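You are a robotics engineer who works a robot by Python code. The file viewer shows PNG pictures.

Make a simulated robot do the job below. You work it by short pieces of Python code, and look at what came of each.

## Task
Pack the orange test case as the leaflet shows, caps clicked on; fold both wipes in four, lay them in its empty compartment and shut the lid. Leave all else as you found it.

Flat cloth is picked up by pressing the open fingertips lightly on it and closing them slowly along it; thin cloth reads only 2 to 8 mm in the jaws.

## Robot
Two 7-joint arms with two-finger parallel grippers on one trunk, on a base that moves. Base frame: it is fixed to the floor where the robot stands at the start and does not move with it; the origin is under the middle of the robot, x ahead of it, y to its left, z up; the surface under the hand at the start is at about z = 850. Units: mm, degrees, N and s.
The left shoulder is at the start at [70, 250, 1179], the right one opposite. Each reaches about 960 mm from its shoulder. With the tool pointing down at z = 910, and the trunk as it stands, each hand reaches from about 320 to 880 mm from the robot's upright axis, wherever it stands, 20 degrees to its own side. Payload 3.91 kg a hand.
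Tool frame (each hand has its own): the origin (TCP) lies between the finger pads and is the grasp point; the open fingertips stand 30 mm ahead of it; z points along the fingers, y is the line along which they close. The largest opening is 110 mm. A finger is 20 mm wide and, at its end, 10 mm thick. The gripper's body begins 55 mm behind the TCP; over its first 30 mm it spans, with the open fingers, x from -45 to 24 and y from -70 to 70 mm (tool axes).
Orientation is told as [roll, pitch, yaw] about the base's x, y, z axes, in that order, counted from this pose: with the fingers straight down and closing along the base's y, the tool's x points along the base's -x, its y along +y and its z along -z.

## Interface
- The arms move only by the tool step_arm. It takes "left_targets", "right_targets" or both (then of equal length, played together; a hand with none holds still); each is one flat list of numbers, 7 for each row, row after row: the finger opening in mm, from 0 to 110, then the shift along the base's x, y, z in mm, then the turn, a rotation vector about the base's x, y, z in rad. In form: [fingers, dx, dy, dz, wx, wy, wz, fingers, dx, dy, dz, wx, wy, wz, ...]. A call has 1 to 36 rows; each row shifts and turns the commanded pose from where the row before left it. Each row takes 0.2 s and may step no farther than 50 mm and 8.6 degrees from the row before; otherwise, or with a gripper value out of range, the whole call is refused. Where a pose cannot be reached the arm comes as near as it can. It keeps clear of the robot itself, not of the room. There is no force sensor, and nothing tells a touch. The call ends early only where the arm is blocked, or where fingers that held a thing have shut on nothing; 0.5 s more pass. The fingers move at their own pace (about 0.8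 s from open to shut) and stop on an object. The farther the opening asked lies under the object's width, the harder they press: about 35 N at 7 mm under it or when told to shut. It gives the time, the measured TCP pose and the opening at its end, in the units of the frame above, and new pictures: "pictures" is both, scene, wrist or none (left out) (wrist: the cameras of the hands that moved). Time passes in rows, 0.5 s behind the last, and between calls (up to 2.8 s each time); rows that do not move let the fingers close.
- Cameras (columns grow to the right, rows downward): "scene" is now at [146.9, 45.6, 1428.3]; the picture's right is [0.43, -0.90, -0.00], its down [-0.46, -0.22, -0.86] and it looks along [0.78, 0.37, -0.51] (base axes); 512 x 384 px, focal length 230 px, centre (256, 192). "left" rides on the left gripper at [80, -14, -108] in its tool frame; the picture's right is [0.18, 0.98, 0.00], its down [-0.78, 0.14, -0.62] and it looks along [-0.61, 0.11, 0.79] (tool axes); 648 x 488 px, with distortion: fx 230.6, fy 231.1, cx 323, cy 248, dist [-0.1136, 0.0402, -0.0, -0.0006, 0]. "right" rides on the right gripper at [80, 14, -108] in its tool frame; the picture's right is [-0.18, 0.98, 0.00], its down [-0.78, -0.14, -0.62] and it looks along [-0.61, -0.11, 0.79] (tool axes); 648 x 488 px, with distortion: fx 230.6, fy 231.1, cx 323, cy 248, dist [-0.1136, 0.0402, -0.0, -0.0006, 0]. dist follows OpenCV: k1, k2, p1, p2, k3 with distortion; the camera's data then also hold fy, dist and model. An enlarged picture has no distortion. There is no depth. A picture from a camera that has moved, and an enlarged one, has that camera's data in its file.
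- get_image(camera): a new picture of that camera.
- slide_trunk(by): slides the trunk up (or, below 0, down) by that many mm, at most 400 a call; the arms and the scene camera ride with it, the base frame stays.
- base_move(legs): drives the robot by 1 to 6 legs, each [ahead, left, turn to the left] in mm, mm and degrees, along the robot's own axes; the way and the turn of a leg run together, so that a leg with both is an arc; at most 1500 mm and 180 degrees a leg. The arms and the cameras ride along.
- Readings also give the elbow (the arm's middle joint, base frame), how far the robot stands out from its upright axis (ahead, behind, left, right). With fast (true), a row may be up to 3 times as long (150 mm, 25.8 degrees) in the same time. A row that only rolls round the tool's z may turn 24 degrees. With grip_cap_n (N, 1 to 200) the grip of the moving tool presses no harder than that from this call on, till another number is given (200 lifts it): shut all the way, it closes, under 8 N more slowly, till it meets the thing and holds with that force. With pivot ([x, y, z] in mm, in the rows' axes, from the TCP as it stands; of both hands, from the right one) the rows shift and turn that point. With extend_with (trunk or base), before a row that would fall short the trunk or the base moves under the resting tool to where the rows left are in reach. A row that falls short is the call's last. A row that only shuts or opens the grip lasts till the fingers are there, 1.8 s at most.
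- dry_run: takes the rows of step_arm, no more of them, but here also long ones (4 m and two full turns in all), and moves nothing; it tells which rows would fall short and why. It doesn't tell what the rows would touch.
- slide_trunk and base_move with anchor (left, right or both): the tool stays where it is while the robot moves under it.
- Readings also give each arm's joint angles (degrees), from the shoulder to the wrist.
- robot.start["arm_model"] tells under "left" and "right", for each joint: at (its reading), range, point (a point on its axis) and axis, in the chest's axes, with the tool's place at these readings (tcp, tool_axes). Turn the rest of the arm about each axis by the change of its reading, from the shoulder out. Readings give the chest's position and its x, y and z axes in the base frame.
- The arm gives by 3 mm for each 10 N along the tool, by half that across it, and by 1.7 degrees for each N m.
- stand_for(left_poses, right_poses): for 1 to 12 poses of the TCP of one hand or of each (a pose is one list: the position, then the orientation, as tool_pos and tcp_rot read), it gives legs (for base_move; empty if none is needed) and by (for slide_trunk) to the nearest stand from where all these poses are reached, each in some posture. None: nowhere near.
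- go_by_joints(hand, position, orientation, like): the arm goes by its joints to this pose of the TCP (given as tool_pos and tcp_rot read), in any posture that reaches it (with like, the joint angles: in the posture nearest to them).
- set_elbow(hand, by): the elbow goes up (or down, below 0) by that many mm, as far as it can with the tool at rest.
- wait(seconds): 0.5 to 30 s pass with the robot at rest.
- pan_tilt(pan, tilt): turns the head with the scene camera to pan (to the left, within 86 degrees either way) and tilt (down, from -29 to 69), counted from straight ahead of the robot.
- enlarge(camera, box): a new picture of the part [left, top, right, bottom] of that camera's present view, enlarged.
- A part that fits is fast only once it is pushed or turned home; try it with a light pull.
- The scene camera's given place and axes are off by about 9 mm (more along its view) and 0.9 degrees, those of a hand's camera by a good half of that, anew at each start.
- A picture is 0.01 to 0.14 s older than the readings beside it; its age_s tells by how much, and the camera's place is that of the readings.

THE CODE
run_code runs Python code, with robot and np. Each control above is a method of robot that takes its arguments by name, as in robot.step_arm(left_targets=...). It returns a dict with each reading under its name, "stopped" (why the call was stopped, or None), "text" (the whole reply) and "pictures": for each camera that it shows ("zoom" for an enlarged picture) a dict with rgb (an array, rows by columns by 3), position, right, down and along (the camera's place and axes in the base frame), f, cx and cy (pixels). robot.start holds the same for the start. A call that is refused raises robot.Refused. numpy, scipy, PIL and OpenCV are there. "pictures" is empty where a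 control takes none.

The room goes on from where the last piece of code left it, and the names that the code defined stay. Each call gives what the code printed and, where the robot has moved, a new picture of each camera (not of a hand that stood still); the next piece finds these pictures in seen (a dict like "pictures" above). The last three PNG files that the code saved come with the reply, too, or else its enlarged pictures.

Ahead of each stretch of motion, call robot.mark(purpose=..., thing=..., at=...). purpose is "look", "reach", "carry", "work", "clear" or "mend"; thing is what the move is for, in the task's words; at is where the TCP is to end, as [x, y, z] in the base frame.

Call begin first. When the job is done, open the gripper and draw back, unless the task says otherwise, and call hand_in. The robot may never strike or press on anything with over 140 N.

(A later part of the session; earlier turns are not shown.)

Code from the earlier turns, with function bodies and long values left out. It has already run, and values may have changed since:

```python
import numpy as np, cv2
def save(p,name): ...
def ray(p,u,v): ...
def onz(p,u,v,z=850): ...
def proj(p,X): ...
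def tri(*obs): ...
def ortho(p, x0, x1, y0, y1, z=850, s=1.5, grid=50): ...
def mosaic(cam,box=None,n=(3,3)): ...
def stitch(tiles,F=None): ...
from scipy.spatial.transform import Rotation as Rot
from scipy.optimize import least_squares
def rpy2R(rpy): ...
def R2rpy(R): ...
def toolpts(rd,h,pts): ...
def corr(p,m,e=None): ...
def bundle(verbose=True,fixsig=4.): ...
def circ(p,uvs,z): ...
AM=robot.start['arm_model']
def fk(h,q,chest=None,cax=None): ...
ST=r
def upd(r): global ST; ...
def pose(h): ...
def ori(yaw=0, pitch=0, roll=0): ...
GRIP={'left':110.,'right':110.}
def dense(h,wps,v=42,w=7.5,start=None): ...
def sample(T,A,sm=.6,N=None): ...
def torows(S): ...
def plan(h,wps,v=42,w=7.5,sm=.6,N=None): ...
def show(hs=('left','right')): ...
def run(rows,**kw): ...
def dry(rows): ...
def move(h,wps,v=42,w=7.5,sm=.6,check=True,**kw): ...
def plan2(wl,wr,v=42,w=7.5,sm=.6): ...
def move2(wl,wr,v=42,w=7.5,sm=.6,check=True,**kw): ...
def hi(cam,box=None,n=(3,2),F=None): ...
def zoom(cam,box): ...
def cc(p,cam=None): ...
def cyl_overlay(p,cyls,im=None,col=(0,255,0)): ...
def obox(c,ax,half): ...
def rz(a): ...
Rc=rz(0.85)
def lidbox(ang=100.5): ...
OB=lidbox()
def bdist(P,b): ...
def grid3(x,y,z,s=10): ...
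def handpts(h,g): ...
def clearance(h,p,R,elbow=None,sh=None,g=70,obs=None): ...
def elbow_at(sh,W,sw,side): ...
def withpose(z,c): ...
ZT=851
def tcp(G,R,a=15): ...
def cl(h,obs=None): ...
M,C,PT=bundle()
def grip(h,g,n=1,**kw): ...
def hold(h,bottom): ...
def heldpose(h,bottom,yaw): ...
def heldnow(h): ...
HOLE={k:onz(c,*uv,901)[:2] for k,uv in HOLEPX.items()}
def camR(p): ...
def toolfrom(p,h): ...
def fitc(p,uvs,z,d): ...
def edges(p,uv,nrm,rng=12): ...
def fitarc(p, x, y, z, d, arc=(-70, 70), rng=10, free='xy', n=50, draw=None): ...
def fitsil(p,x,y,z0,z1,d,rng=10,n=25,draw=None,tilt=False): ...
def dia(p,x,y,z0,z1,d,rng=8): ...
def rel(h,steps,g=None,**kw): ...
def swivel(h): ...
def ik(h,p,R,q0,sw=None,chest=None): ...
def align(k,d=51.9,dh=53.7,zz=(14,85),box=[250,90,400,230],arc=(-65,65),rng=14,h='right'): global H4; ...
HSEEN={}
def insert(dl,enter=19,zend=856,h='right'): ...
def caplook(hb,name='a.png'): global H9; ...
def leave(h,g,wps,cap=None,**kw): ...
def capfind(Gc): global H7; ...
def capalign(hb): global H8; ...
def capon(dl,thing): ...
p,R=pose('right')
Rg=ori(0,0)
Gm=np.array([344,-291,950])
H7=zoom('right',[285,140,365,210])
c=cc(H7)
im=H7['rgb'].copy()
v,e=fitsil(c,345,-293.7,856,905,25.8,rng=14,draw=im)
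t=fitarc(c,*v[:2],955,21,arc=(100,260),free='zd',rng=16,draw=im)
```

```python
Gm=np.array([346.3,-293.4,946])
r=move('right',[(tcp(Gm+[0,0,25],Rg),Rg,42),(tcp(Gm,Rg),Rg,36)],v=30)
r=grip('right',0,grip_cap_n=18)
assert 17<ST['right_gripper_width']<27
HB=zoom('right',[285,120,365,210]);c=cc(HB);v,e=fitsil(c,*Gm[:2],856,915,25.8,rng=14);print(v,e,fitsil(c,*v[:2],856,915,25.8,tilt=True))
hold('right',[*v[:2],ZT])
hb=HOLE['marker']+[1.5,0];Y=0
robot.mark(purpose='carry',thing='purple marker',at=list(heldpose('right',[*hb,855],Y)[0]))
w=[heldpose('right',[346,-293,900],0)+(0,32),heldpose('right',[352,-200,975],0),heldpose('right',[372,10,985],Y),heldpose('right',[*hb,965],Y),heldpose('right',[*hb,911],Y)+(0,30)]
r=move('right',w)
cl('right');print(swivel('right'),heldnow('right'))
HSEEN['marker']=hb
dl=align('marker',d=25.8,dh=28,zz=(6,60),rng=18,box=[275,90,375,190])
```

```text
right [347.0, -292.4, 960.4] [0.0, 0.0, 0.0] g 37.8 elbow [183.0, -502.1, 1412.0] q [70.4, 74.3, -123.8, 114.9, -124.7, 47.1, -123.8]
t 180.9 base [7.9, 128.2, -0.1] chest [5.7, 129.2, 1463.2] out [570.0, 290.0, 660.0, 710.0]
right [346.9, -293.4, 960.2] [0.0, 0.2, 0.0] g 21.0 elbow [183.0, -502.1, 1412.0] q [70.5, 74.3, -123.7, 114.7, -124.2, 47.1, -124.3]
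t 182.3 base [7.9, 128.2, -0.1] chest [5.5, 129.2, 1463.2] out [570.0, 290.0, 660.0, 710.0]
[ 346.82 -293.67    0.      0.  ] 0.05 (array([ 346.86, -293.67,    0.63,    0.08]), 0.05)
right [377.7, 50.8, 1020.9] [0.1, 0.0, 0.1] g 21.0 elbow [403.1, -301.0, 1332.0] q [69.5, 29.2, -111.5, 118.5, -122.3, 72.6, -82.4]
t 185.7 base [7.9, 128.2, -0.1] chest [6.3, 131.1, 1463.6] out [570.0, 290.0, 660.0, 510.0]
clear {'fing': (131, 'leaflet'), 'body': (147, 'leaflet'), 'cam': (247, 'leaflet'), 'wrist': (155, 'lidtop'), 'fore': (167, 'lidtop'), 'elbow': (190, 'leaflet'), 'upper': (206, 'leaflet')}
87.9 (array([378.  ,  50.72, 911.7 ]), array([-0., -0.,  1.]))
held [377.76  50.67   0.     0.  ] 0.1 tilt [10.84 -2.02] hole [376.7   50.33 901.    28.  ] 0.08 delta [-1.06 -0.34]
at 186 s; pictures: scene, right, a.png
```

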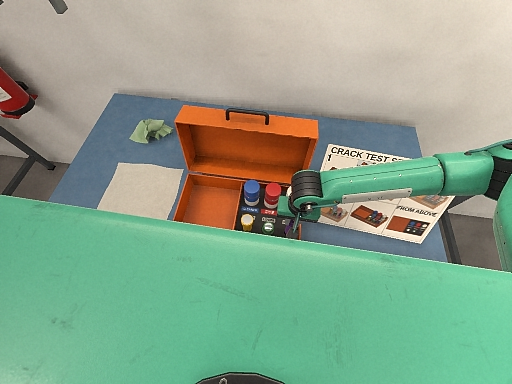

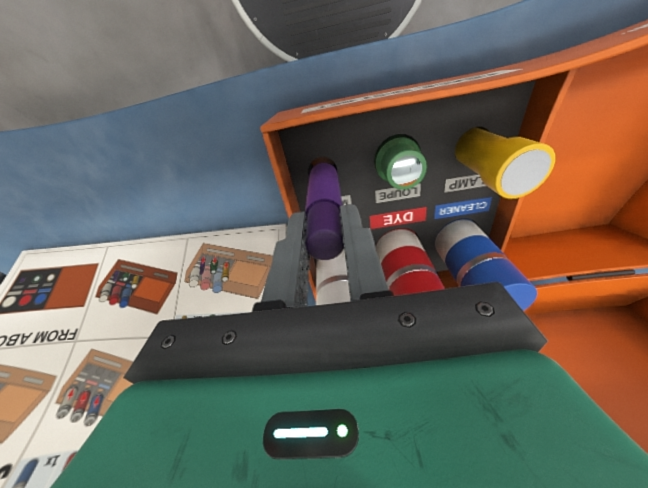

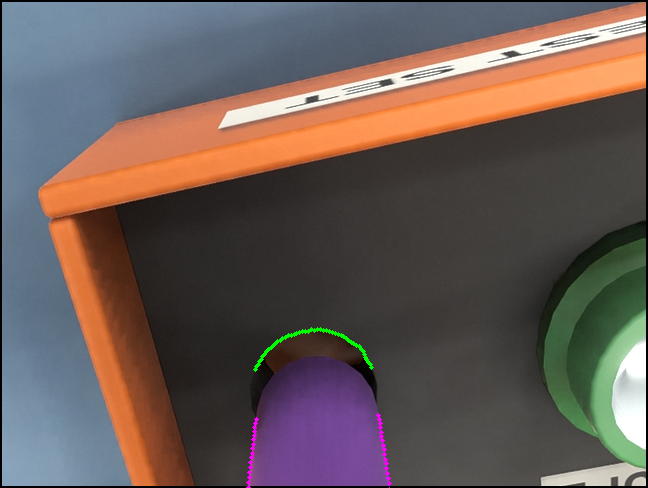

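```python
dl=align('marker',d=25.8,dh=28,zz=(6,60),rng=14,box=[280,145,370,215])
assert np.linalg.norm(dl-[-1.1,-.35])<.8
ok=insert(dl,zend=856.5);cl('right')
save(zoom('right',[230,90,470,270]),'b.png')
```

```text
held [377.24  50.79   0.     0.  ] 0.04 tilt [-0.71  0.07] hole [376.72  50.34 901.    28.  ] 0.08 delta [-0.52 -0.45]
right [377.0, 50.3, 1001.6] [0.1, 0.1, 0.0] g 21.0 elbow [400.0, -298.1, 1321.2] q [67.9, 28.7, -112.4, 116.5, -124.0, 71.2, -82.8]
t 187.1 base [7.9, 128.2, -0.1] chest [6.3, 130.9, 1463.6] out [570.0, 290.0, 660.0, 500.0]
went 19.30035933639192 of 19
right [376.3, 50.6, 965.9] [0.2, 0.1, 0.0] g 21.0 elbow [395.0, -291.0, 1301.9] q [64.8, 27.7, -113.8, 112.3, -126.7, 68.6, -83.5]
t 188.2 base [7.9, 128.2, -0.1] chest [6.3, 130.9, 1463.7] out [570.0, 290.0, 660.0, 500.0]
(array([376.41,  50.71, 856.7 ]), array([-0., -0.,  1.]))
clear {'fing': (106, 'leaflet'), 'body': (120, 'leaflet'), 'cam': (220, 'leaflet'), 'wrist': (147, 'lidR'), 'fore': (158, 'lidR'), 'elbow': (171, 'leaflet'), 'upper': (190, 'leaflet')}
at 188 s; pictures: scene, right, a.png, b.png
```

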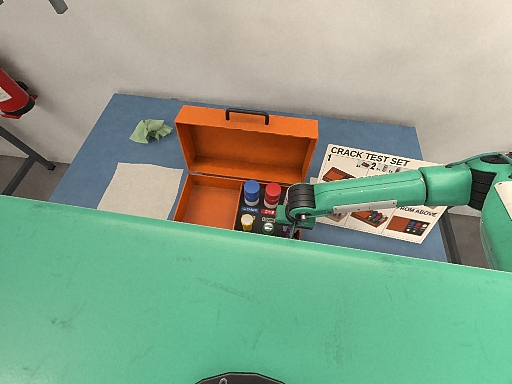

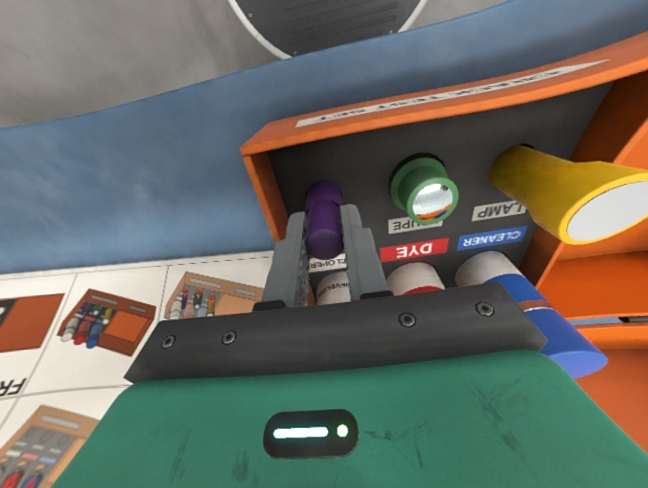

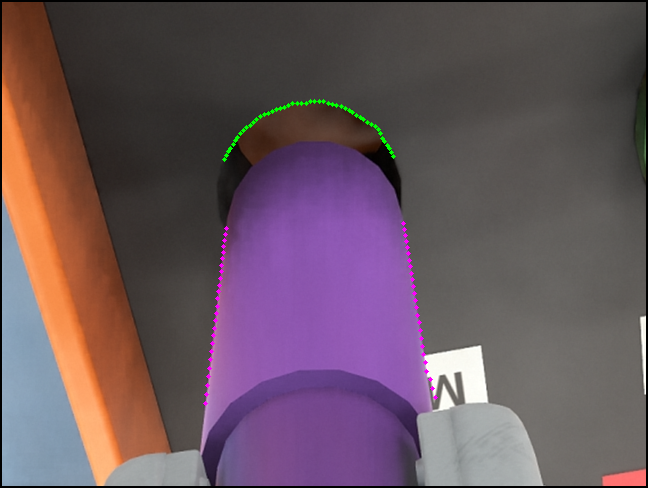

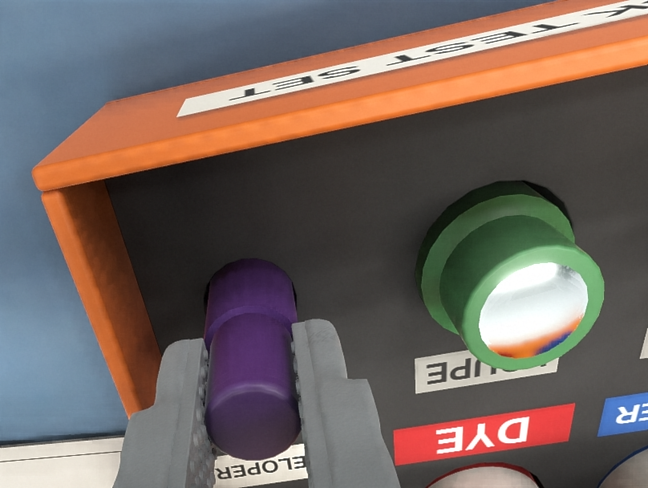

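```python
p,R=pose('right')
robot.mark(purpose='clear',thing='purple marker',at=[385,50,1230])
r=leave('right',32,[(p+[0,0,50],R,36,32),([400,20,1240],ori(-60),46)],cap=200)
robot.mark(purpose='reach',thing='white wipe',at=[560,515,881])
r=upd(robot.base_move(legs=[[-8,510,0]]))
r=upd(robot.slide_trunk(by=-130))
r=upd(robot.pan_tilt(pan=0,tilt=44));show()
HS5=hi('scene',[60,40,452,340],(3,3),800);save(HS5,'a.png')
```

```text
right [400.6, 19.6, 1240.4] [-0.1, 0.0, -60.0] g 45.3 elbow [396.1, -351.9, 1427.9] q [83.6, 37.9, -89.3, 131.2, -96.0, 90.9, -27.0]
t 191.5 base [7.9, 128.2, -0.1] chest [6.2, 130.7, 1464.1] out [570.0, 290.0, 660.0, 550.0]
left [512.7, 1094.4, 1353.3] [-0.4, 0.3, -0.1] g 110.1 elbow [159.0, 1216.0, 1542.1] q [-19.9, 123.3, 27.2, 98.5, 121.6, -88.8, 21.8]
right [393.4, 527.8, 1109.4] [-0.2, 0.0, -59.9] g 45.3 elbow [390.0, 156.0, 1298.1] q [83.6, 37.9, -89.5, 131.1, -96.1, 90.8, -27.0]
t 198.1 base [-4.1, 638.2, 0.1] chest [-1.3, 638.1, 1334.6] out [570.0, 290.0, 660.0, 550.0]
at 198 s; pictures: scene, right, left, a.png
```

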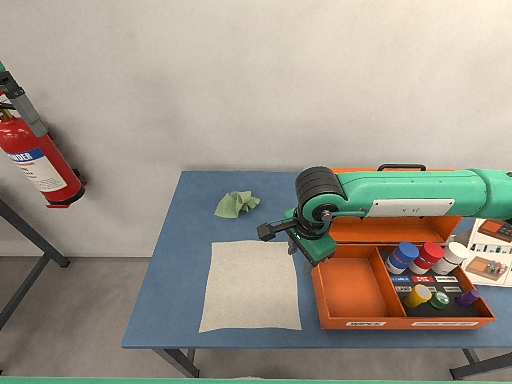

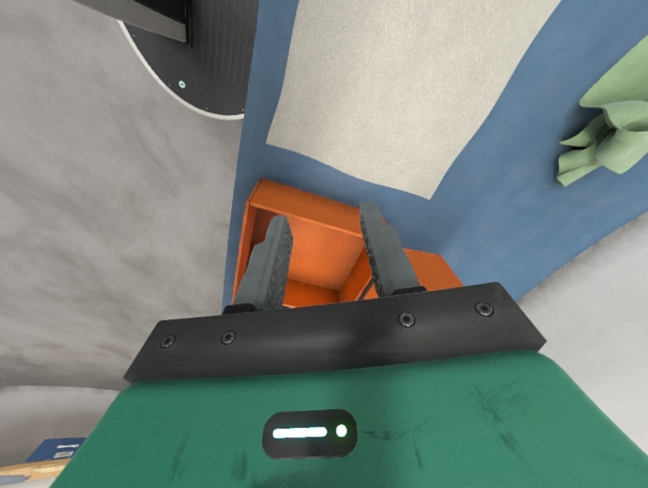

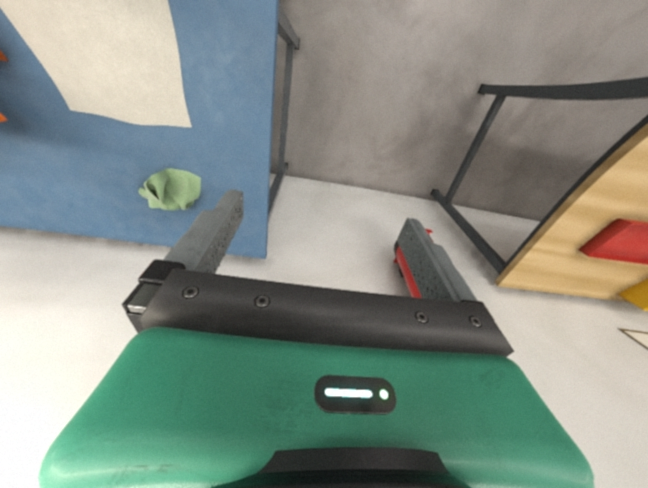

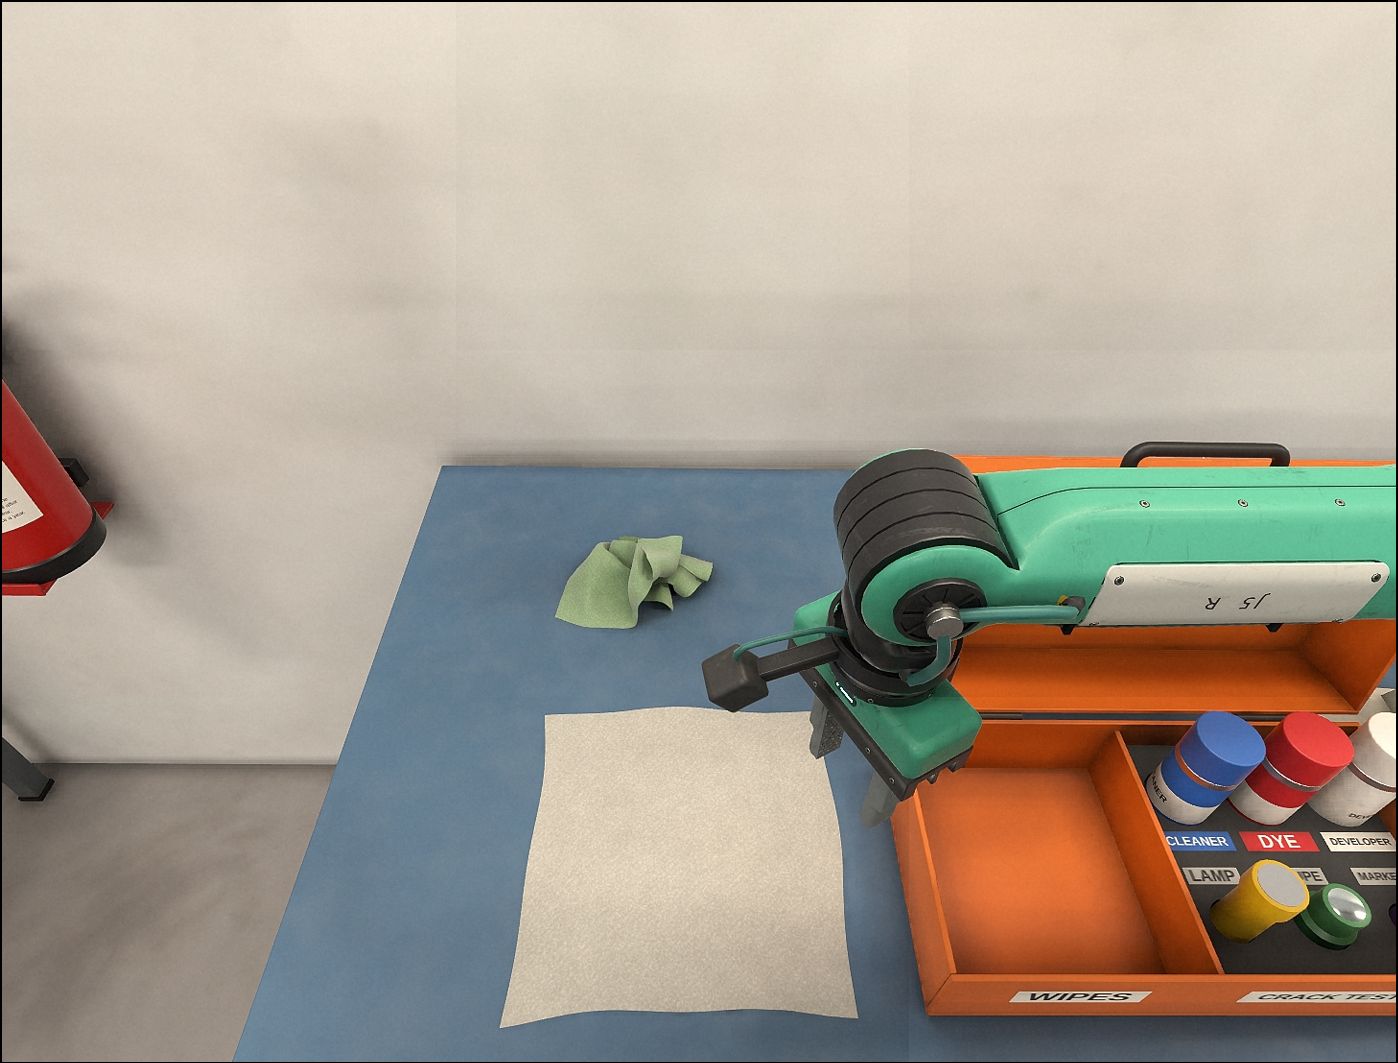

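```python
c=cc(HS5)
for n,uv in dict(farL=(545,715),nearL=(500,1027),nearR=(858,1018),tabFarL=(441,465),botFL=(931,1014)).items():print(n,onz(c,*uv,854))
print({k:PT[k] for k in('wFarL','wNearL','wNearR','wFarR','tabFarL','botFL')})
HR2=hi('right',[220,0,648,240],(2,2),600);c=cc(HR2);save(ortho(c,260,900,400,850,z=854,s=1.3),'a.png')
OB['caseL']=obox([427,438,893],Rc.T,[108,2,42]);OB['caseF']=obox([322,226,893],Rc.T,[2,213,42]);OB['caseB']=obox([533,228,893],Rc.T,[2,213,42])
OB['cans']=obox([481,122,925],np.eye(3),[27,98,76]);OB['lampo']=obox([374,192,910],np.eye(3),[19,19,62]);OB['div']=obox([427,235,890],Rc.T,[104,3,40])
qr=ST['right_joint angles']
def rep(h,p,R,q0,sws=(40,60,80,100),g=45):
    o=[]
    for sw in sws:
        q,cst=ik(h,np.array(p,float),R,q0,sw);pts,_=fk(h,q,np.array(ST['chest position']));kk=clearance(h,np.array(p,float),R,pts[3],pts[1],g)
        k=min(('fore','elbow','upper'),key=lambda k:kk[k][0]);o.append('sw%d %s cl %d%s'%(sw,q.astype(int).tolist(),kk[k][0],' X' if cst>1 else ''))
    print(h,p,{k:kk[k] for k in('body','cam','wrist')});[print('   ',x) for x in o]
rep('right',[560,515,881],ori(-90),qr);rep('right',[350,515,885],ori(-90,0,30),qr)
for yaw,q0 in((-90,[70,40,120,100,120,60,0]),(-90,[70,40,120,100,-60,-60,-90]),(90,[70,40,120,100,120,60,0]),(90,[70,40,120,100,-60,-60,90])):
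    rep('left',[555,755,881],ori(yaw),q0,(60,80));rep('left',[350,755,885],ori(yaw,0,30 if yaw<0 else -30),q0,(60,80))
print(ori(-90,0,30))
```

```text
farL [586.44 781.79 854.  ]
nearL [305.62 776.3  854.  ]
nearR [314.96 497.75 854.  ]
tabFarL [982.68 981.14 854.  ]
botFL [318.42 439.59 854.  ]
{'wFarL': array([585.11, 775.45, 853.88]), 'wNearL': array([304.22, 771.45, 853.38]), 'wNearR': array([313.99, 492.4 , 853.78]), 'wFarR': array([595.63, 497.93, 853.09]), 'tabFarL': array([980.69, 971.62, 853.25]), 'botFL': array([316.43, 436.89, 853.87])}
right [560, 515, 881] {'body': (27, 'lidback'), 'cam': (127, 'lidL'), 'wrist': (25, 'lidL')}
    sw40 [98, 12, -146, 90, -78, 36, -22] cl 0
    sw60 [88, 22, -129, 90, -93, 50, -20] cl -6
    sw80 [75, 28, -109, 90, -105, 65, -22] cl -7
    sw100 [59, 30, -86, 90, -117, 79, -28] cl -4
right [350, 515, 885] {'body': (37, 'caseF'), 'cam': (134, 'caseF'), 'wrist': (58, 'caseF')}
    sw40 [92, 0, -156, 130, -158, 72, 71] cl 105
    sw60 [83, 15, -145, 130, -160, 78, 53] cl 101
    sw80 [71, 28, -131, 130, -165, 84, 35] cl 100
    sw100 [53, 37, -112, 130, -170, 88, 17] cl 75
left [555, 755, 881] {'body': (267, 'lidback'), 'cam': (368, 'lidL'), 'wrist': (265, 'lidL')}
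    sw60 [84, 17, 52, 281, 92, 50, -207] cl 268
    sw80 [73, 23, 72, 281, 78, 63, -208] cl 268
left [350, 755, 885] {'body': (271, 'caseF'), 'cam': (372, 'caseF'), 'wrist': (276, 'caseF')}
    sw60 [83, 14, 215, 130, 200, 78, -126] cl 296
    sw80 [67, 23, 51, 242, 16, 78, -146] cl 296
left [555, 755, 881] {'body': (267, 'lidback'), 'cam': (368, 'lidL'), 'wrist': (265, 'lidL')}
    sw60 [88, 21, 231, 91, -93, 50, -198] cl 268
    sw80 [75, 28, 251, 91, -105, 65, -201] cl 268
left [350, 755, 885] {'body': (271, 'caseF'), 'cam': (372, 'caseF'), 'wrist': (276, 'caseF')}
    sw60 [79, 11, 36, 242, -159, -73, -309] cl 296
    sw80 [67, 23, 51, 242, -164, -78, -326] cl 296
left [555, 755, 881] {'body': (277, 'lidback'), 'cam': (206, 'lidL'), 'wrist': (265, 'lidL')}
    sw60 [264, -197, 232, 281, -88, -50, 154] cl 268
    sw80 [253, -203, 252, 281, -102, -63, 152] cl 268
left [350, 755, 885] {'body': (281, 'caseF'), 'cam': (212, 'caseF'), 'wrist': (276, 'caseF')}
    sw60 [79, 11, 36, 242, 21, 73, 51] cl 296
    sw80 [247, -203, 231, 242, 196, -78, -146] cl 296
left [555, 755, 881] {'body': (277, 'lidback'), 'cam': (206, 'lidL'), 'wrist': (265, 'lidL')}
    sw60 [88, 21, 231, 91, -93, 50, -18] cl 268
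    sw80 [75, 28, 251, 91, -105, 65, -21] cl 268
left [350, 755, 885] {'body': (281, 'caseF'), 'cam': (212, 'caseF'), 'wrist': (276, 'caseF')}
    sw60 [79, 11, 36, 242, -159, -73, -129] cl 296
    sw80 [67, 23, 51, 242, -164, -78, -146] cl 296
[[-0.    0.87  0.5 ]
 [ 1.    0.    0.  ]
 [ 0.    0.5  -0.87]]
at 198 s; pictures: a.png
```

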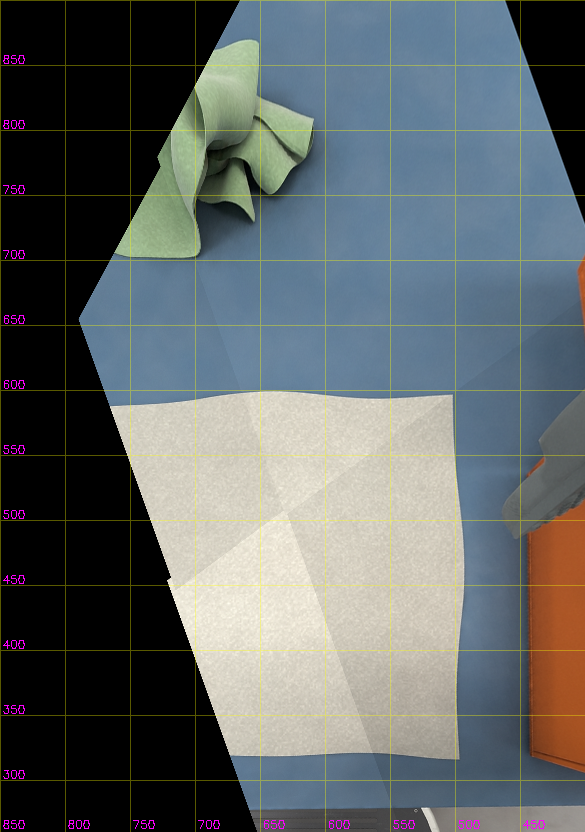

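```python
SH=np.array([1,4.5,0])
for k in OB:
    if k!='wall':OB[k]=(OB[k][0]+SH,OB[k][1],OB[k][2])
def ikb(h,p,R,q0,sw,chest=None):
    chest=np.array(ST['chest position'] if chest is None else chest,float);side=1 if h=='left' else -1
    lo,hi_=np.array(AM[h]['range']).T
    def f(q):
        pts,Rt=fk(h,q,chest);res=list((pts[7]+[4,1,-3]-p))+list(Rot.from_matrix(Rt@R.T).as_rotvec()*200)
        sh,e,W=pts[1],pts[3],pts[5];d=W-sh;d/=np.linalg.norm(d);up=np.array([0,0,1.])-d*d[2];up/=np.linalg.norm(up);o=np.cross(up,d)*side
        res.append(.3*(np.degrees(np.arctan2((e-sh)@o,(e-sh)@up))-sw));return np.r_[res,1e-3*(q-q0)]
    q0=np.clip(np.array(q0,float),lo+1,hi_-1);s=least_squares(f,q0,bounds=(lo,hi_));return s.x,s.cost
def rep(h,p,R,q0,sws=(60,80),g=45,chest=None):
    o=[];chest=np.array(ST['chest position'] if chest is None else chest,float)
    for sw in sws:
        q,cst=ikb(h,np.array(p,float),R,q0,sw,chest);pts,_=fk(h,q,chest);kk=clearance(h,np.array(p,float),R,pts[3],pts[1],g)
        k=min(('fore','elbow','upper'),key=lambda k:kk[k][0]);o.append('sw%d %s cl %d%s'%(sw,q.astype(int).tolist(),kk[k][0],' X' if cst>1 else ''))
    print(h,np.round(p).astype(int).tolist(),min((kk[k],k) for k in('body','cam','wrist')),' | '.join(o))
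for by in(638,720):
  ch=[-1,by,1335];print(ch)
  for t in(0,10,15):
    R=ori(-90,t);rep('right',np.array([565,524,853])-30*R[:,2],R,qr,chest=ch)
  R=ori(-90,10,25);rep('right',np.array([360,524,858])-30*R[:,2],R,qr,chest=ch)
  for yaw,q0 in((-90,[80,25,-120,90,90,50,-160]),(-90,[80,25,-120,90,-90,-50,20]),(90,[80,25,-120,90,90,50,20]),(90,[80,25,-120,90,-90,-50,160])):
    for s3 in(1,-1):
      q0[2]=120*s3
      rep('left',[555,760,881],ori(yaw),q0,(70,),chest=ch)
```

```text
[-1, 638, 1335]
right [565, 524, 883] ((29, 'lidL'), 'wrist') sw60 [88, 20, -128, 89, -91, 50, -19] cl -6 | sw80 [75, 26, -108, 89, -104, 65, -22] cl -8
right [565, 529, 883] ((51, 'lidback'), 'body') sw60 [87, 15, -128, 86, -93, 60, -15] cl 9 | sw80 [75, 21, -109, 86, -106, 74, -18] cl 6
right [565, 532, 882] ((61, 'lidback'), 'body') sw60 [86, 12, -128, 84, -94, 65, -14] cl 16 | sw80 [75, 19, -110, 84, -107, 78, -17] cl 12
right [347, 529, 885] ((59, 'caseF'), 'body') sw60 [85, 7, -142, 126, -142, 78, 48] cl 103 | sw80 [73, 19, -129, 126, -148, 88, 32] cl 90
left [555, 760, 881] ((265, 'lidL'), 'wrist') sw70 [90, -22, 146, 70, 68, 57, 52] cl 256 X
left [555, 760, 881] ((265, 'lidL'), 'wrist') sw70 [81, 25, -119, 91, 80, -57, -19] cl 268
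left [555, 760, 881] ((265, 'lidL'), 'wrist') sw70 [92, -22, 146, 93, -68, -56, 171] cl 258 X
left [555, 760, 881] ((265, 'lidL'), 'wrist') sw70 [81, 25, -119, 91, 80, -57, -19] cl 268
left [555, 760, 881] ((207, 'lidL'), 'cam') sw70 [92, -22, 146, 93, 111, 56, 171] cl 258 X
left [555, 760, 881] ((207, 'lidL'), 'cam') sw70 [81, 25, -119, 91, 80, -57, 160] cl 268
left [555, 760, 881] ((207, 'lidL'), 'cam') sw70 [169, 146, 146, 122, 5, -60, 136] cl 268 X
left [555, 760, 881] ((207, 'lidL'), 'cam') sw70 [81, 25, -119, 91, 80, -57, 160] cl 268
[-1, 720, 1335]
right [565, 524, 883] ((29, 'lidL'), 'wrist') sw60 [88, 30, -129, 92, -93, 50, -26] cl 0 | sw80 [73, 37, -106, 92, -105, 65, -29] cl 0
right [565, 529, 883] ((51, 'lidback'), 'body') sw60 [87, 25, -128, 90, -97, 59, -20] cl 18 | sw80 [74, 32, -107, 90, -109, 73, -24] cl 16
right [565, 532, 882] ((61, 'lidback'), 'body') sw60 [87, 23, -128, 89, -98, 64, -18] cl 25 | sw80 [74, 29, -108, 89, -111, 78, -22] cl 23
right [347, 529, 885] ((59, 'caseF'), 'body') sw60 [83, 25, -144, 131, -154, 79, 39] cl 121 | sw80 [68, 38, -127, 131, -159, 86, 21] cl 115
left [555, 760, 881] ((265, 'lidL'), 'wrist') sw70 [75, -22, 146, 28, 39, 77, 95] cl 268 X
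left [555, 760, 881] ((265, 'lidL'), 'wrist') sw70 [81, 15, -119, 86, 83, -57, -15] cl 268
left [555, 760, 881] ((265, 'lidL'), 'wrist') sw70 [87, -22, 146, 85, -68, -62, 171] cl 268 X
left [555, 760, 881] ((265, 'lidL'), 'wrist') sw70 [81, 15, -119, 86, 83, -57, -15] cl 268
left [555, 760, 881] ((207, 'lidL'), 'cam') sw70 [87, -22, 146, 85, 111, 62, 171] cl 268 X
left [555, 760, 881] ((207, 'lidL'), 'cam') sw70 [81, 15, -119, 86, 83, -57, 164] cl 268
left [555, 760, 881] ((207, 'lidL'), 'cam') sw70 [169, 146, 146, 123, 13, -55, 135] cl 268 X
left [555, 760, 881] ((207, 'lidL'), 'cam') sw70 [81, 15, -119, 86, 83, -57, 164] cl 268
at 198 s; pictures: none, as the robot has not moved
```

```python
robot.mark(purpose='reach',thing='white wipe (slide it clear of the lid)',at=[447,758,881])
r=upd(robot.base_move(legs=[[0,92,0]],anchor='right'))
r=upd(robot.go_by_joints(hand='left',position=[447,758,960],orientation=[0,0,-90],like=[81,15,-125,105,75,-60,-15]));show()
HL2=hi('left',[60,0,600,300],(3,2),600);c=cc(HL2);save(ortho(c,260,700,420,850,z=854,s=1.5),'a.png')
```

```text
left [447.1, 758.4, 960.3] [0.0, -0.1, -89.8] g 110.1 elbow [446.2, 1097.1, 1306.2] q [87.2, 19.6, -115.8, 110.3, 77.2, -65.9, 4.3]
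right [393.9, 527.0, 1109.7] [-0.1, 0.1, -59.8] g 45.3 elbow [311.9, 166.0, 1303.9] q [83.0, 54.4, -88.5, 135.4, -95.9, 90.0, -39.2]
t 206.0 base [-6.0, 730.5, -0.1] chest [-0.8, 728.3, 1333.3] out [530.0, 290.0, 440.0, 640.0]
at 206 s; pictures: scene, left, a.png
```

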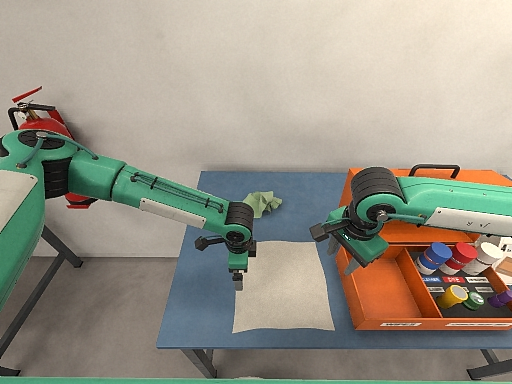

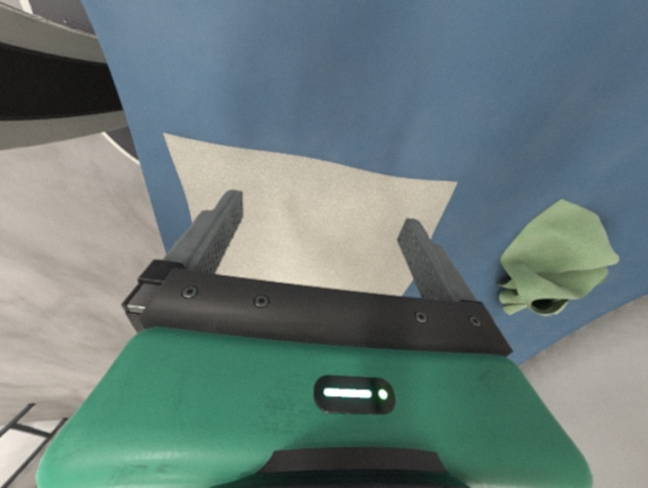

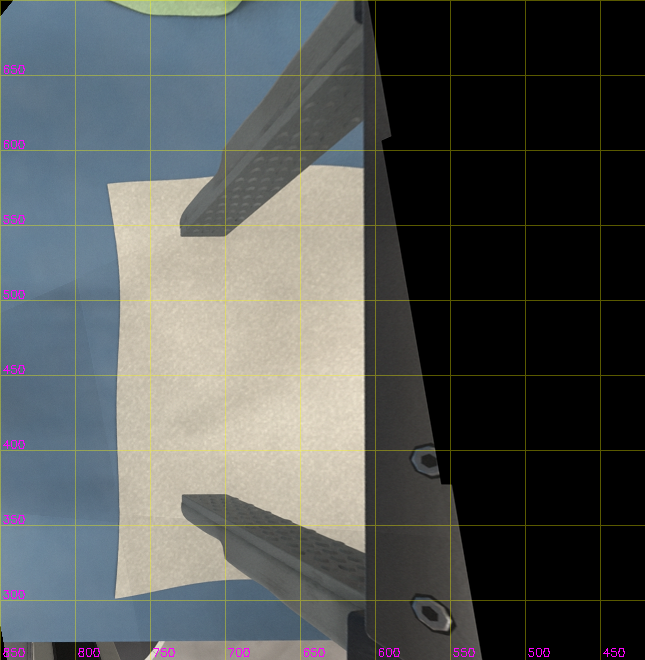

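```python
GRIP['left']=110.
p0,_=pose('left')
r=rel('left',[[-3,-2,-15],[-3,-2,-30],[0,0,-22],[0,0,-8],[0,0,-4],[0,0,-2]]);p1,_=pose('left');print('commanded z',p0[2]-81,'is',p1[2])
save(zoom('left',[180,130,480,300]),'a.png')
```

```text
left [441.4, 753.7, 882.1] [-0.4, -0.2, -89.8] g 110.1 elbow [443.1, 1080.1, 1252.0] q [79.2, 17.1, -118.8, 103.6, 70.7, -62.0, 4.1]
t 207.5 base [-6.0, 730.5, -0.1] chest [-1.4, 728.4, 1333.5] out [520.0, 290.0, 430.0, 630.0]
commanded z 879.3 is 882.1
at 208 s; pictures: scene, left, a.png
```

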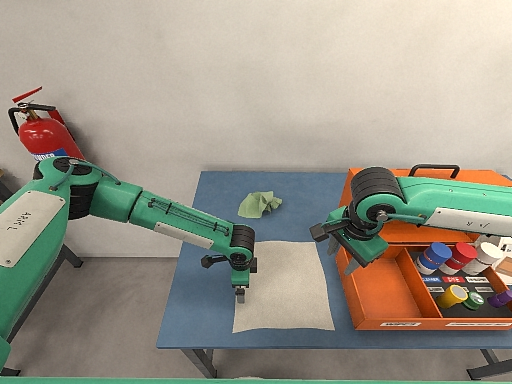

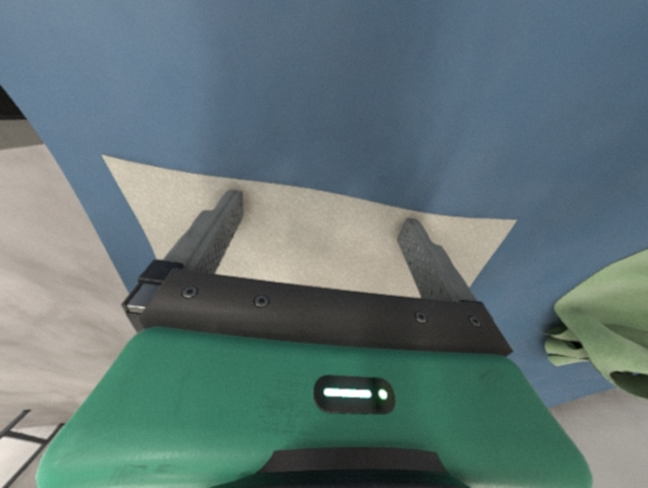

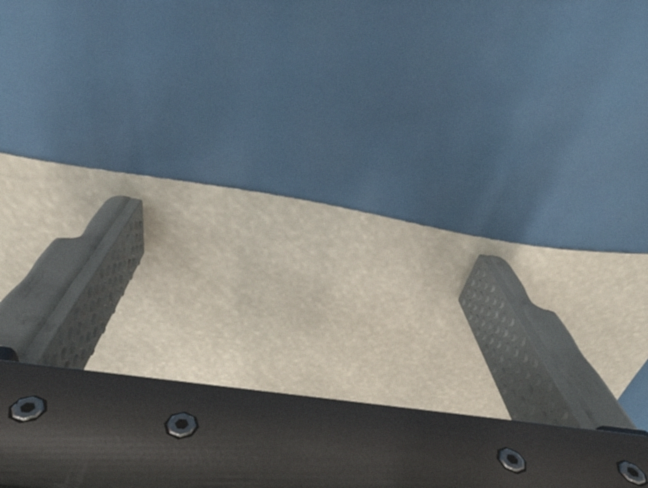

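```python
robot.mark(purpose='work',thing='white wipe (slide it clear of the lid)',at=[441,844,882])
r=rel('left',[[0,d,0] for d in(6,12,18,18,18,12,6)])
HS6=hi('scene',[170,180,350,350],(1,1));c=cc(HS6);save(ortho(c,260,900,430,980,z=854,s=1.2),'a.png')
```

```text
left [440.7, 843.3, 882.0] [-0.4, -0.1, -90.1] g 110.1 elbow [416.9, 1158.0, 1270.0] q [81.4, 28.9, -122.6, 109.9, 68.0, -59.0, -0.7]
t 209.3 base [-6.0, 730.5, -0.1] chest [-1.5, 728.4, 1334.0] out [520.0, 290.0, 510.0, 630.0]
at 209 s; pictures: scene, left, a.png
```

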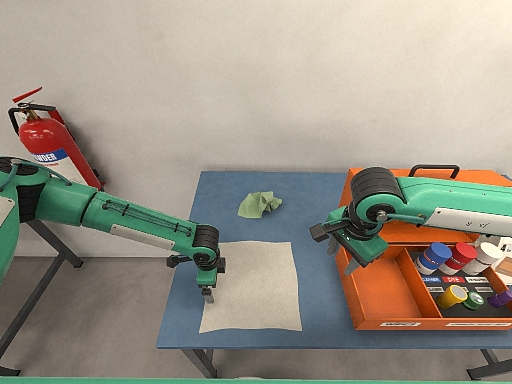

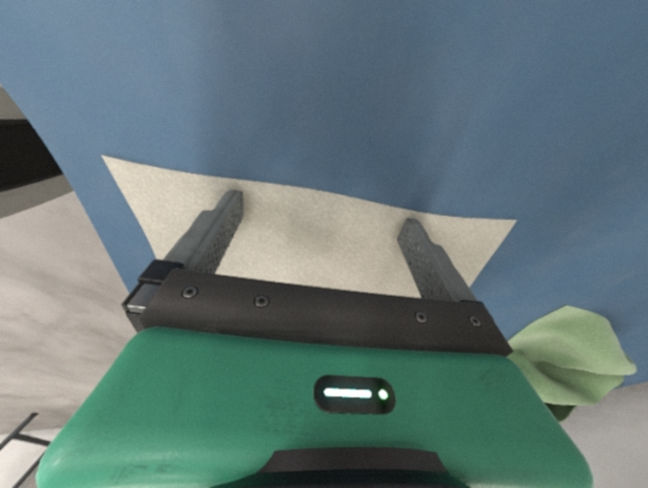

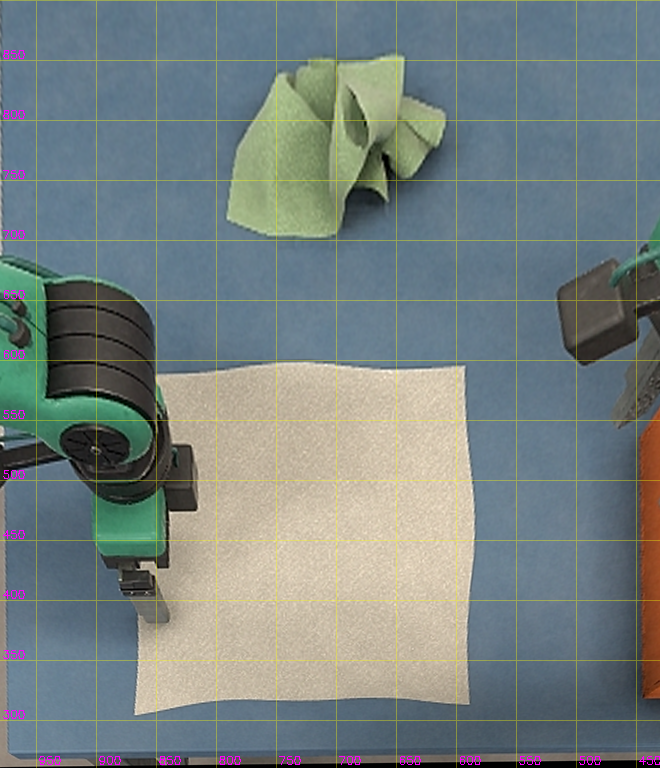

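```python
robot.mark(purpose='reach',thing='far corners of the white wipe',at=[566,611,882])
pl,_=pose('left')
r=move2([(pl+[0,0,35],None,110,25),([530,850,935],ori(-90),42),([551,850,920],ori(-90),42,25)],[([500,600,1010],ori(-90),42),([566,611,950],ori(-90),42),([566,611,920],ori(-90),42,25)])
cl('right')
def hand_ortho(h,box,x0,x1,y0,y1,z,s=3,grid=20,n=(2,2)):
    p=cc(hi(h,box,n,700));return ortho(p,x0,x1,y0,y1,z=z,s=s,grid=grid),p
a,PL=hand_ortho('left',[60,80,500,300],440,640,780,920,851);b,PR=hand_ortho('right',[60,80,500,300],440,640,540,680,852)
save(np.hstack([a,b]),'a.png')
```

```text
left [551.7, 851.0, 917.1] [0.3, 0.0, -90.1] g 41.7 elbow [425.9, 1146.1, 1299.0] q [86.0, 27.1, -119.1, 95.8, 81.8, -59.6, -18.2]
right [566.6, 612.1, 919.9] [0.1, -0.2, -89.7] g 42.3 elbow [396.0, 294.1, 1206.0] q [69.1, 30.4, -94.3, 92.9, -109.6, 76.5, -24.7]
t 212.3 base [-6.0, 730.5, -0.1] chest [-0.1, 729.4, 1333.6] out [630.0, 290.0, 500.0, 510.0]
clear {'fing': (155, 'lidL'), 'body': (120, 'lidback'), 'cam': (220, 'lidL'), 'wrist': (118, 'lidL'), 'fore': (40, 'lidL'), 'elbow': (58, 'lidtop'), 'upper': (116, 'lidtop')}
at 212 s; pictures: scene, right, left, a.png
```

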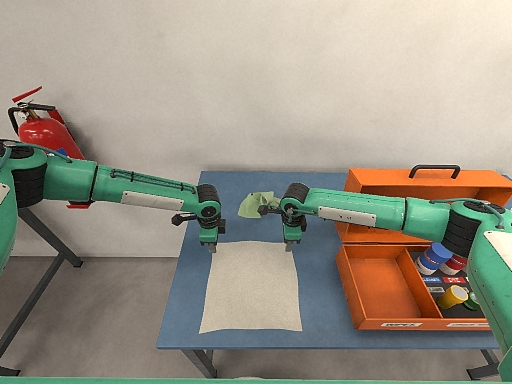

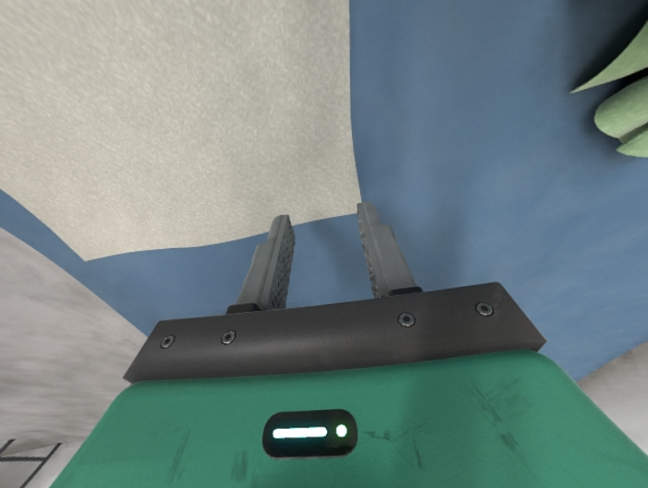

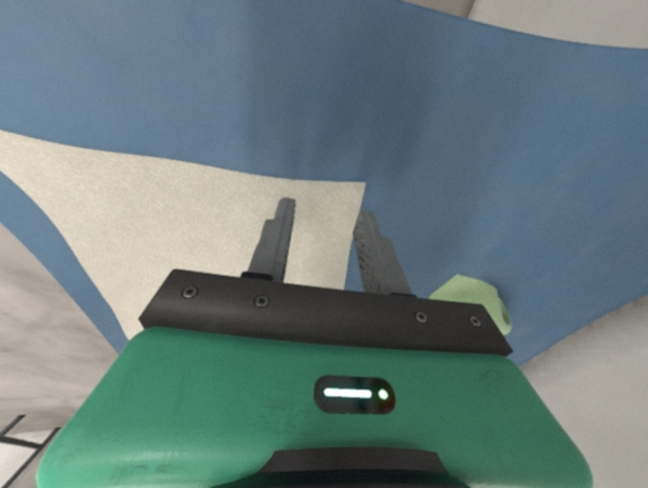

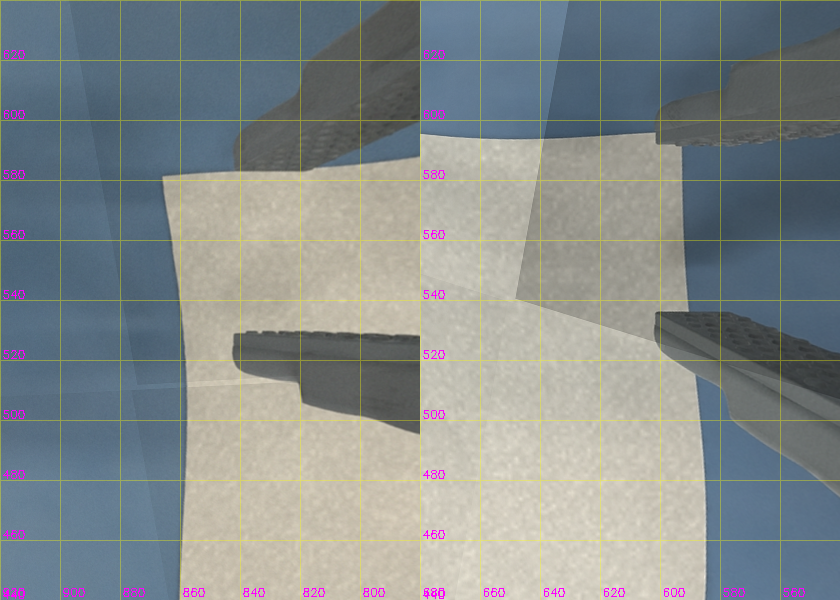

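```python
def both(L,Rr,**kw):
    f=lambda S:np.array([[*s,*([0,0,0] if len(s)==4 else [])] for s in S],float)
    return run({'left':f(L),'right':f(Rr)},**kw)
def down(d,g,dx=0,dy=0): return [[g,dx*.6,dy*.6,-d*.3],[g,dx*.4,dy*.4,-d*.4],[g,0,0,-d*.18],[g,0,0,-d*.08],[g,0,0,-d*.04]]
CLOSE=[[g,0,0,0] for g in(36,30,24,18,12,0)]
r=both(down(37.8,42,2,-6),down(40.4,42,-.5,-2),grip_cap_n=200);cl('right')
r=both(CLOSE,CLOSE)
save(np.hstack([zoom('left',[230,130,430,280])['rgb'],zoom('right',[230,130,430,280])['rgb']]),'a.png')
```

```text
left [553.1, 844.1, 881.4] [0.2, 0.0, -90.1] g 41.7 elbow [428.9, 1132.0, 1273.1] q [82.0, 24.9, -119.3, 91.4, 80.2, -57.7, -18.8]
right [565.6, 610.3, 883.8] [0.0, -0.2, -89.7] g 42.3 elbow [392.0, 302.1, 1187.8] q [66.3, 29.2, -95.3, 89.3, -111.6, 73.5, -26.0]
t 213.8 base [-6.0, 730.5, -0.1] chest [-1.6, 729.3, 1333.8] out [630.0, 290.0, 490.0, 500.0]
clear {'fing': (153, 'lidL'), 'body': (118, 'lidback'), 'cam': (218, 'lidL'), 'wrist': (116, 'lidL'), 'fore': (39, 'lidL'), 'elbow': (57, 'lidtop'), 'upper': (115, 'lidtop')}
left [553.6, 844.1, 881.5] [0.4, -0.2, -90.0] g 2.4 elbow [429.0, 1134.1, 1272.9] q [82.0, 25.1, -119.2, 91.5, 79.9, -57.5, -18.7]
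right [565.7, 610.6, 883.9] [0.2, -0.1, -89.6] g 2.7 elbow [392.0, 300.9, 1188.1] q [66.3, 29.3, -95.3, 89.5, -111.7, 73.5, -25.9]
t 220.8 base [-6.0, 730.5, -0.1] chest [-1.2, 729.3, 1333.6] out [630.0, 290.0, 490.0, 500.0]
at 221 s; pictures: scene, right, left, a.png
```

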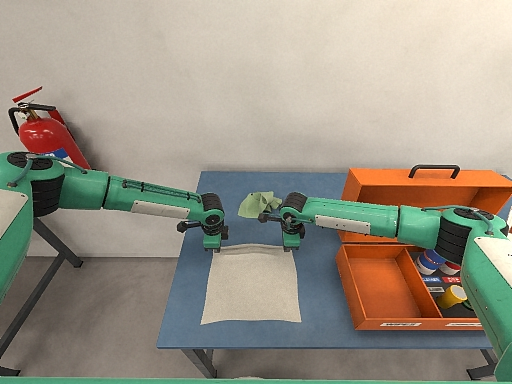

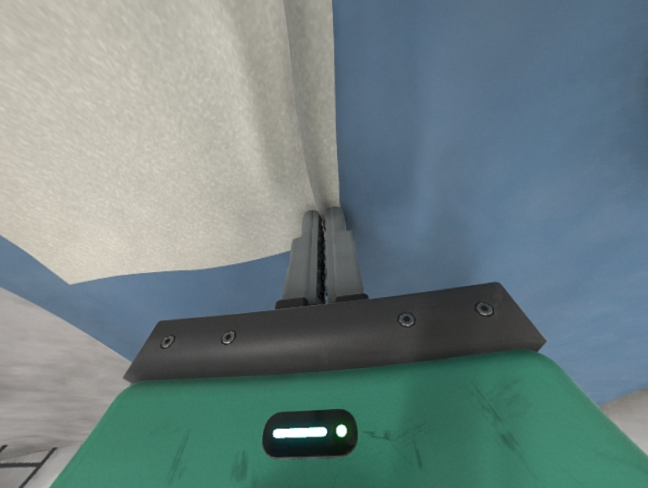

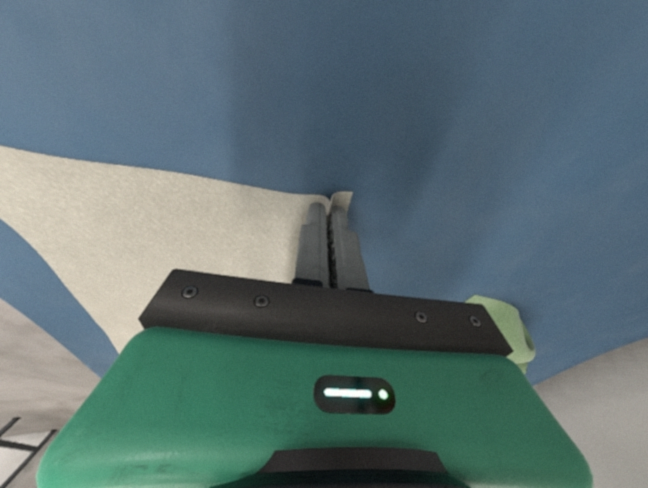

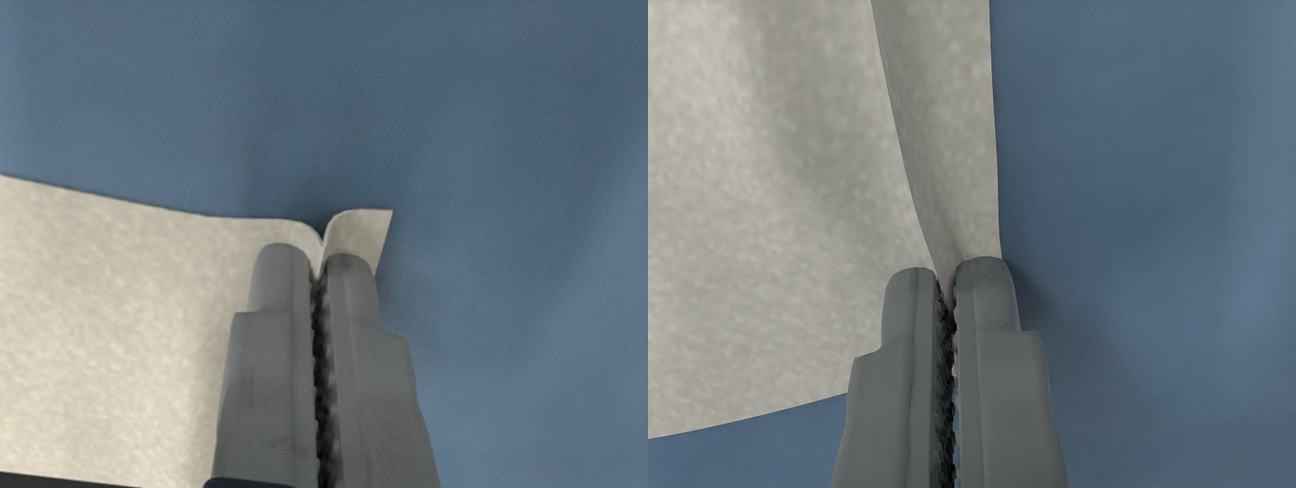

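```python
def tip(P,R): return np.array(P,float)-30*R[:,2]
def arcw(x0,y0,z0,pts,yaw=-90,dy=0):
    w=[]
    for i,(dx,h,roll) in enumerate(pts):
        R=ori(yaw,0,roll);w.append((tip([x0+dx,y0+dy*(i+1)/len(pts),z0+h],R),R,0))
    return w
pts=[(-12,22,0),(-45,58,8),(-93,74,20),(-140,58,31),(-172,26,36)]
robot.mark(purpose='work',thing='white wipe: first fold',at=[370,610,890])
r=move2(arcw(553.5,844,851,pts,dy=1),arcw(565.7,610.5,853,pts,dy=-3),v=22,w=5)
cl('right')
HS6=hi('scene',[170,200,340,350],(1,1));c=cc(HS6);save(np.hstack([ortho(c,260,620,540,920,z=856,s=2,grid=20)]),'a.png')
```

```text
left [363.5, 846.0, 899.9] [36.0, 0.0, -89.6] g 2.1 elbow [389.8, 1159.9, 1187.9] q [67.6, 29.1, -126.9, 130.1, 9.8, -89.5, 32.3]
right [375.8, 608.5, 899.2] [35.7, 0.2, -90.3] g 2.4 elbow [444.0, 369.0, 1270.9] q [82.7, 17.7, -142.7, 129.3, -163.8, 82.4, 50.2]
t 224.5 base [-6.0, 730.4, -0.1] chest [-1.2, 729.7, 1335.6] out [540.0, 290.0, 510.0, 440.0]
clear {'fing': (154, 'caseL'), 'body': (121, 'caseF'), 'cam': (222, 'caseF'), 'wrist': (134, 'caseF'), 'fore': (149, 'lidtop'), 'elbow': (104, 'lidtop'), 'upper': (104, 'lidtop')}
at 225 s; pictures: scene, right, left, a.png
```

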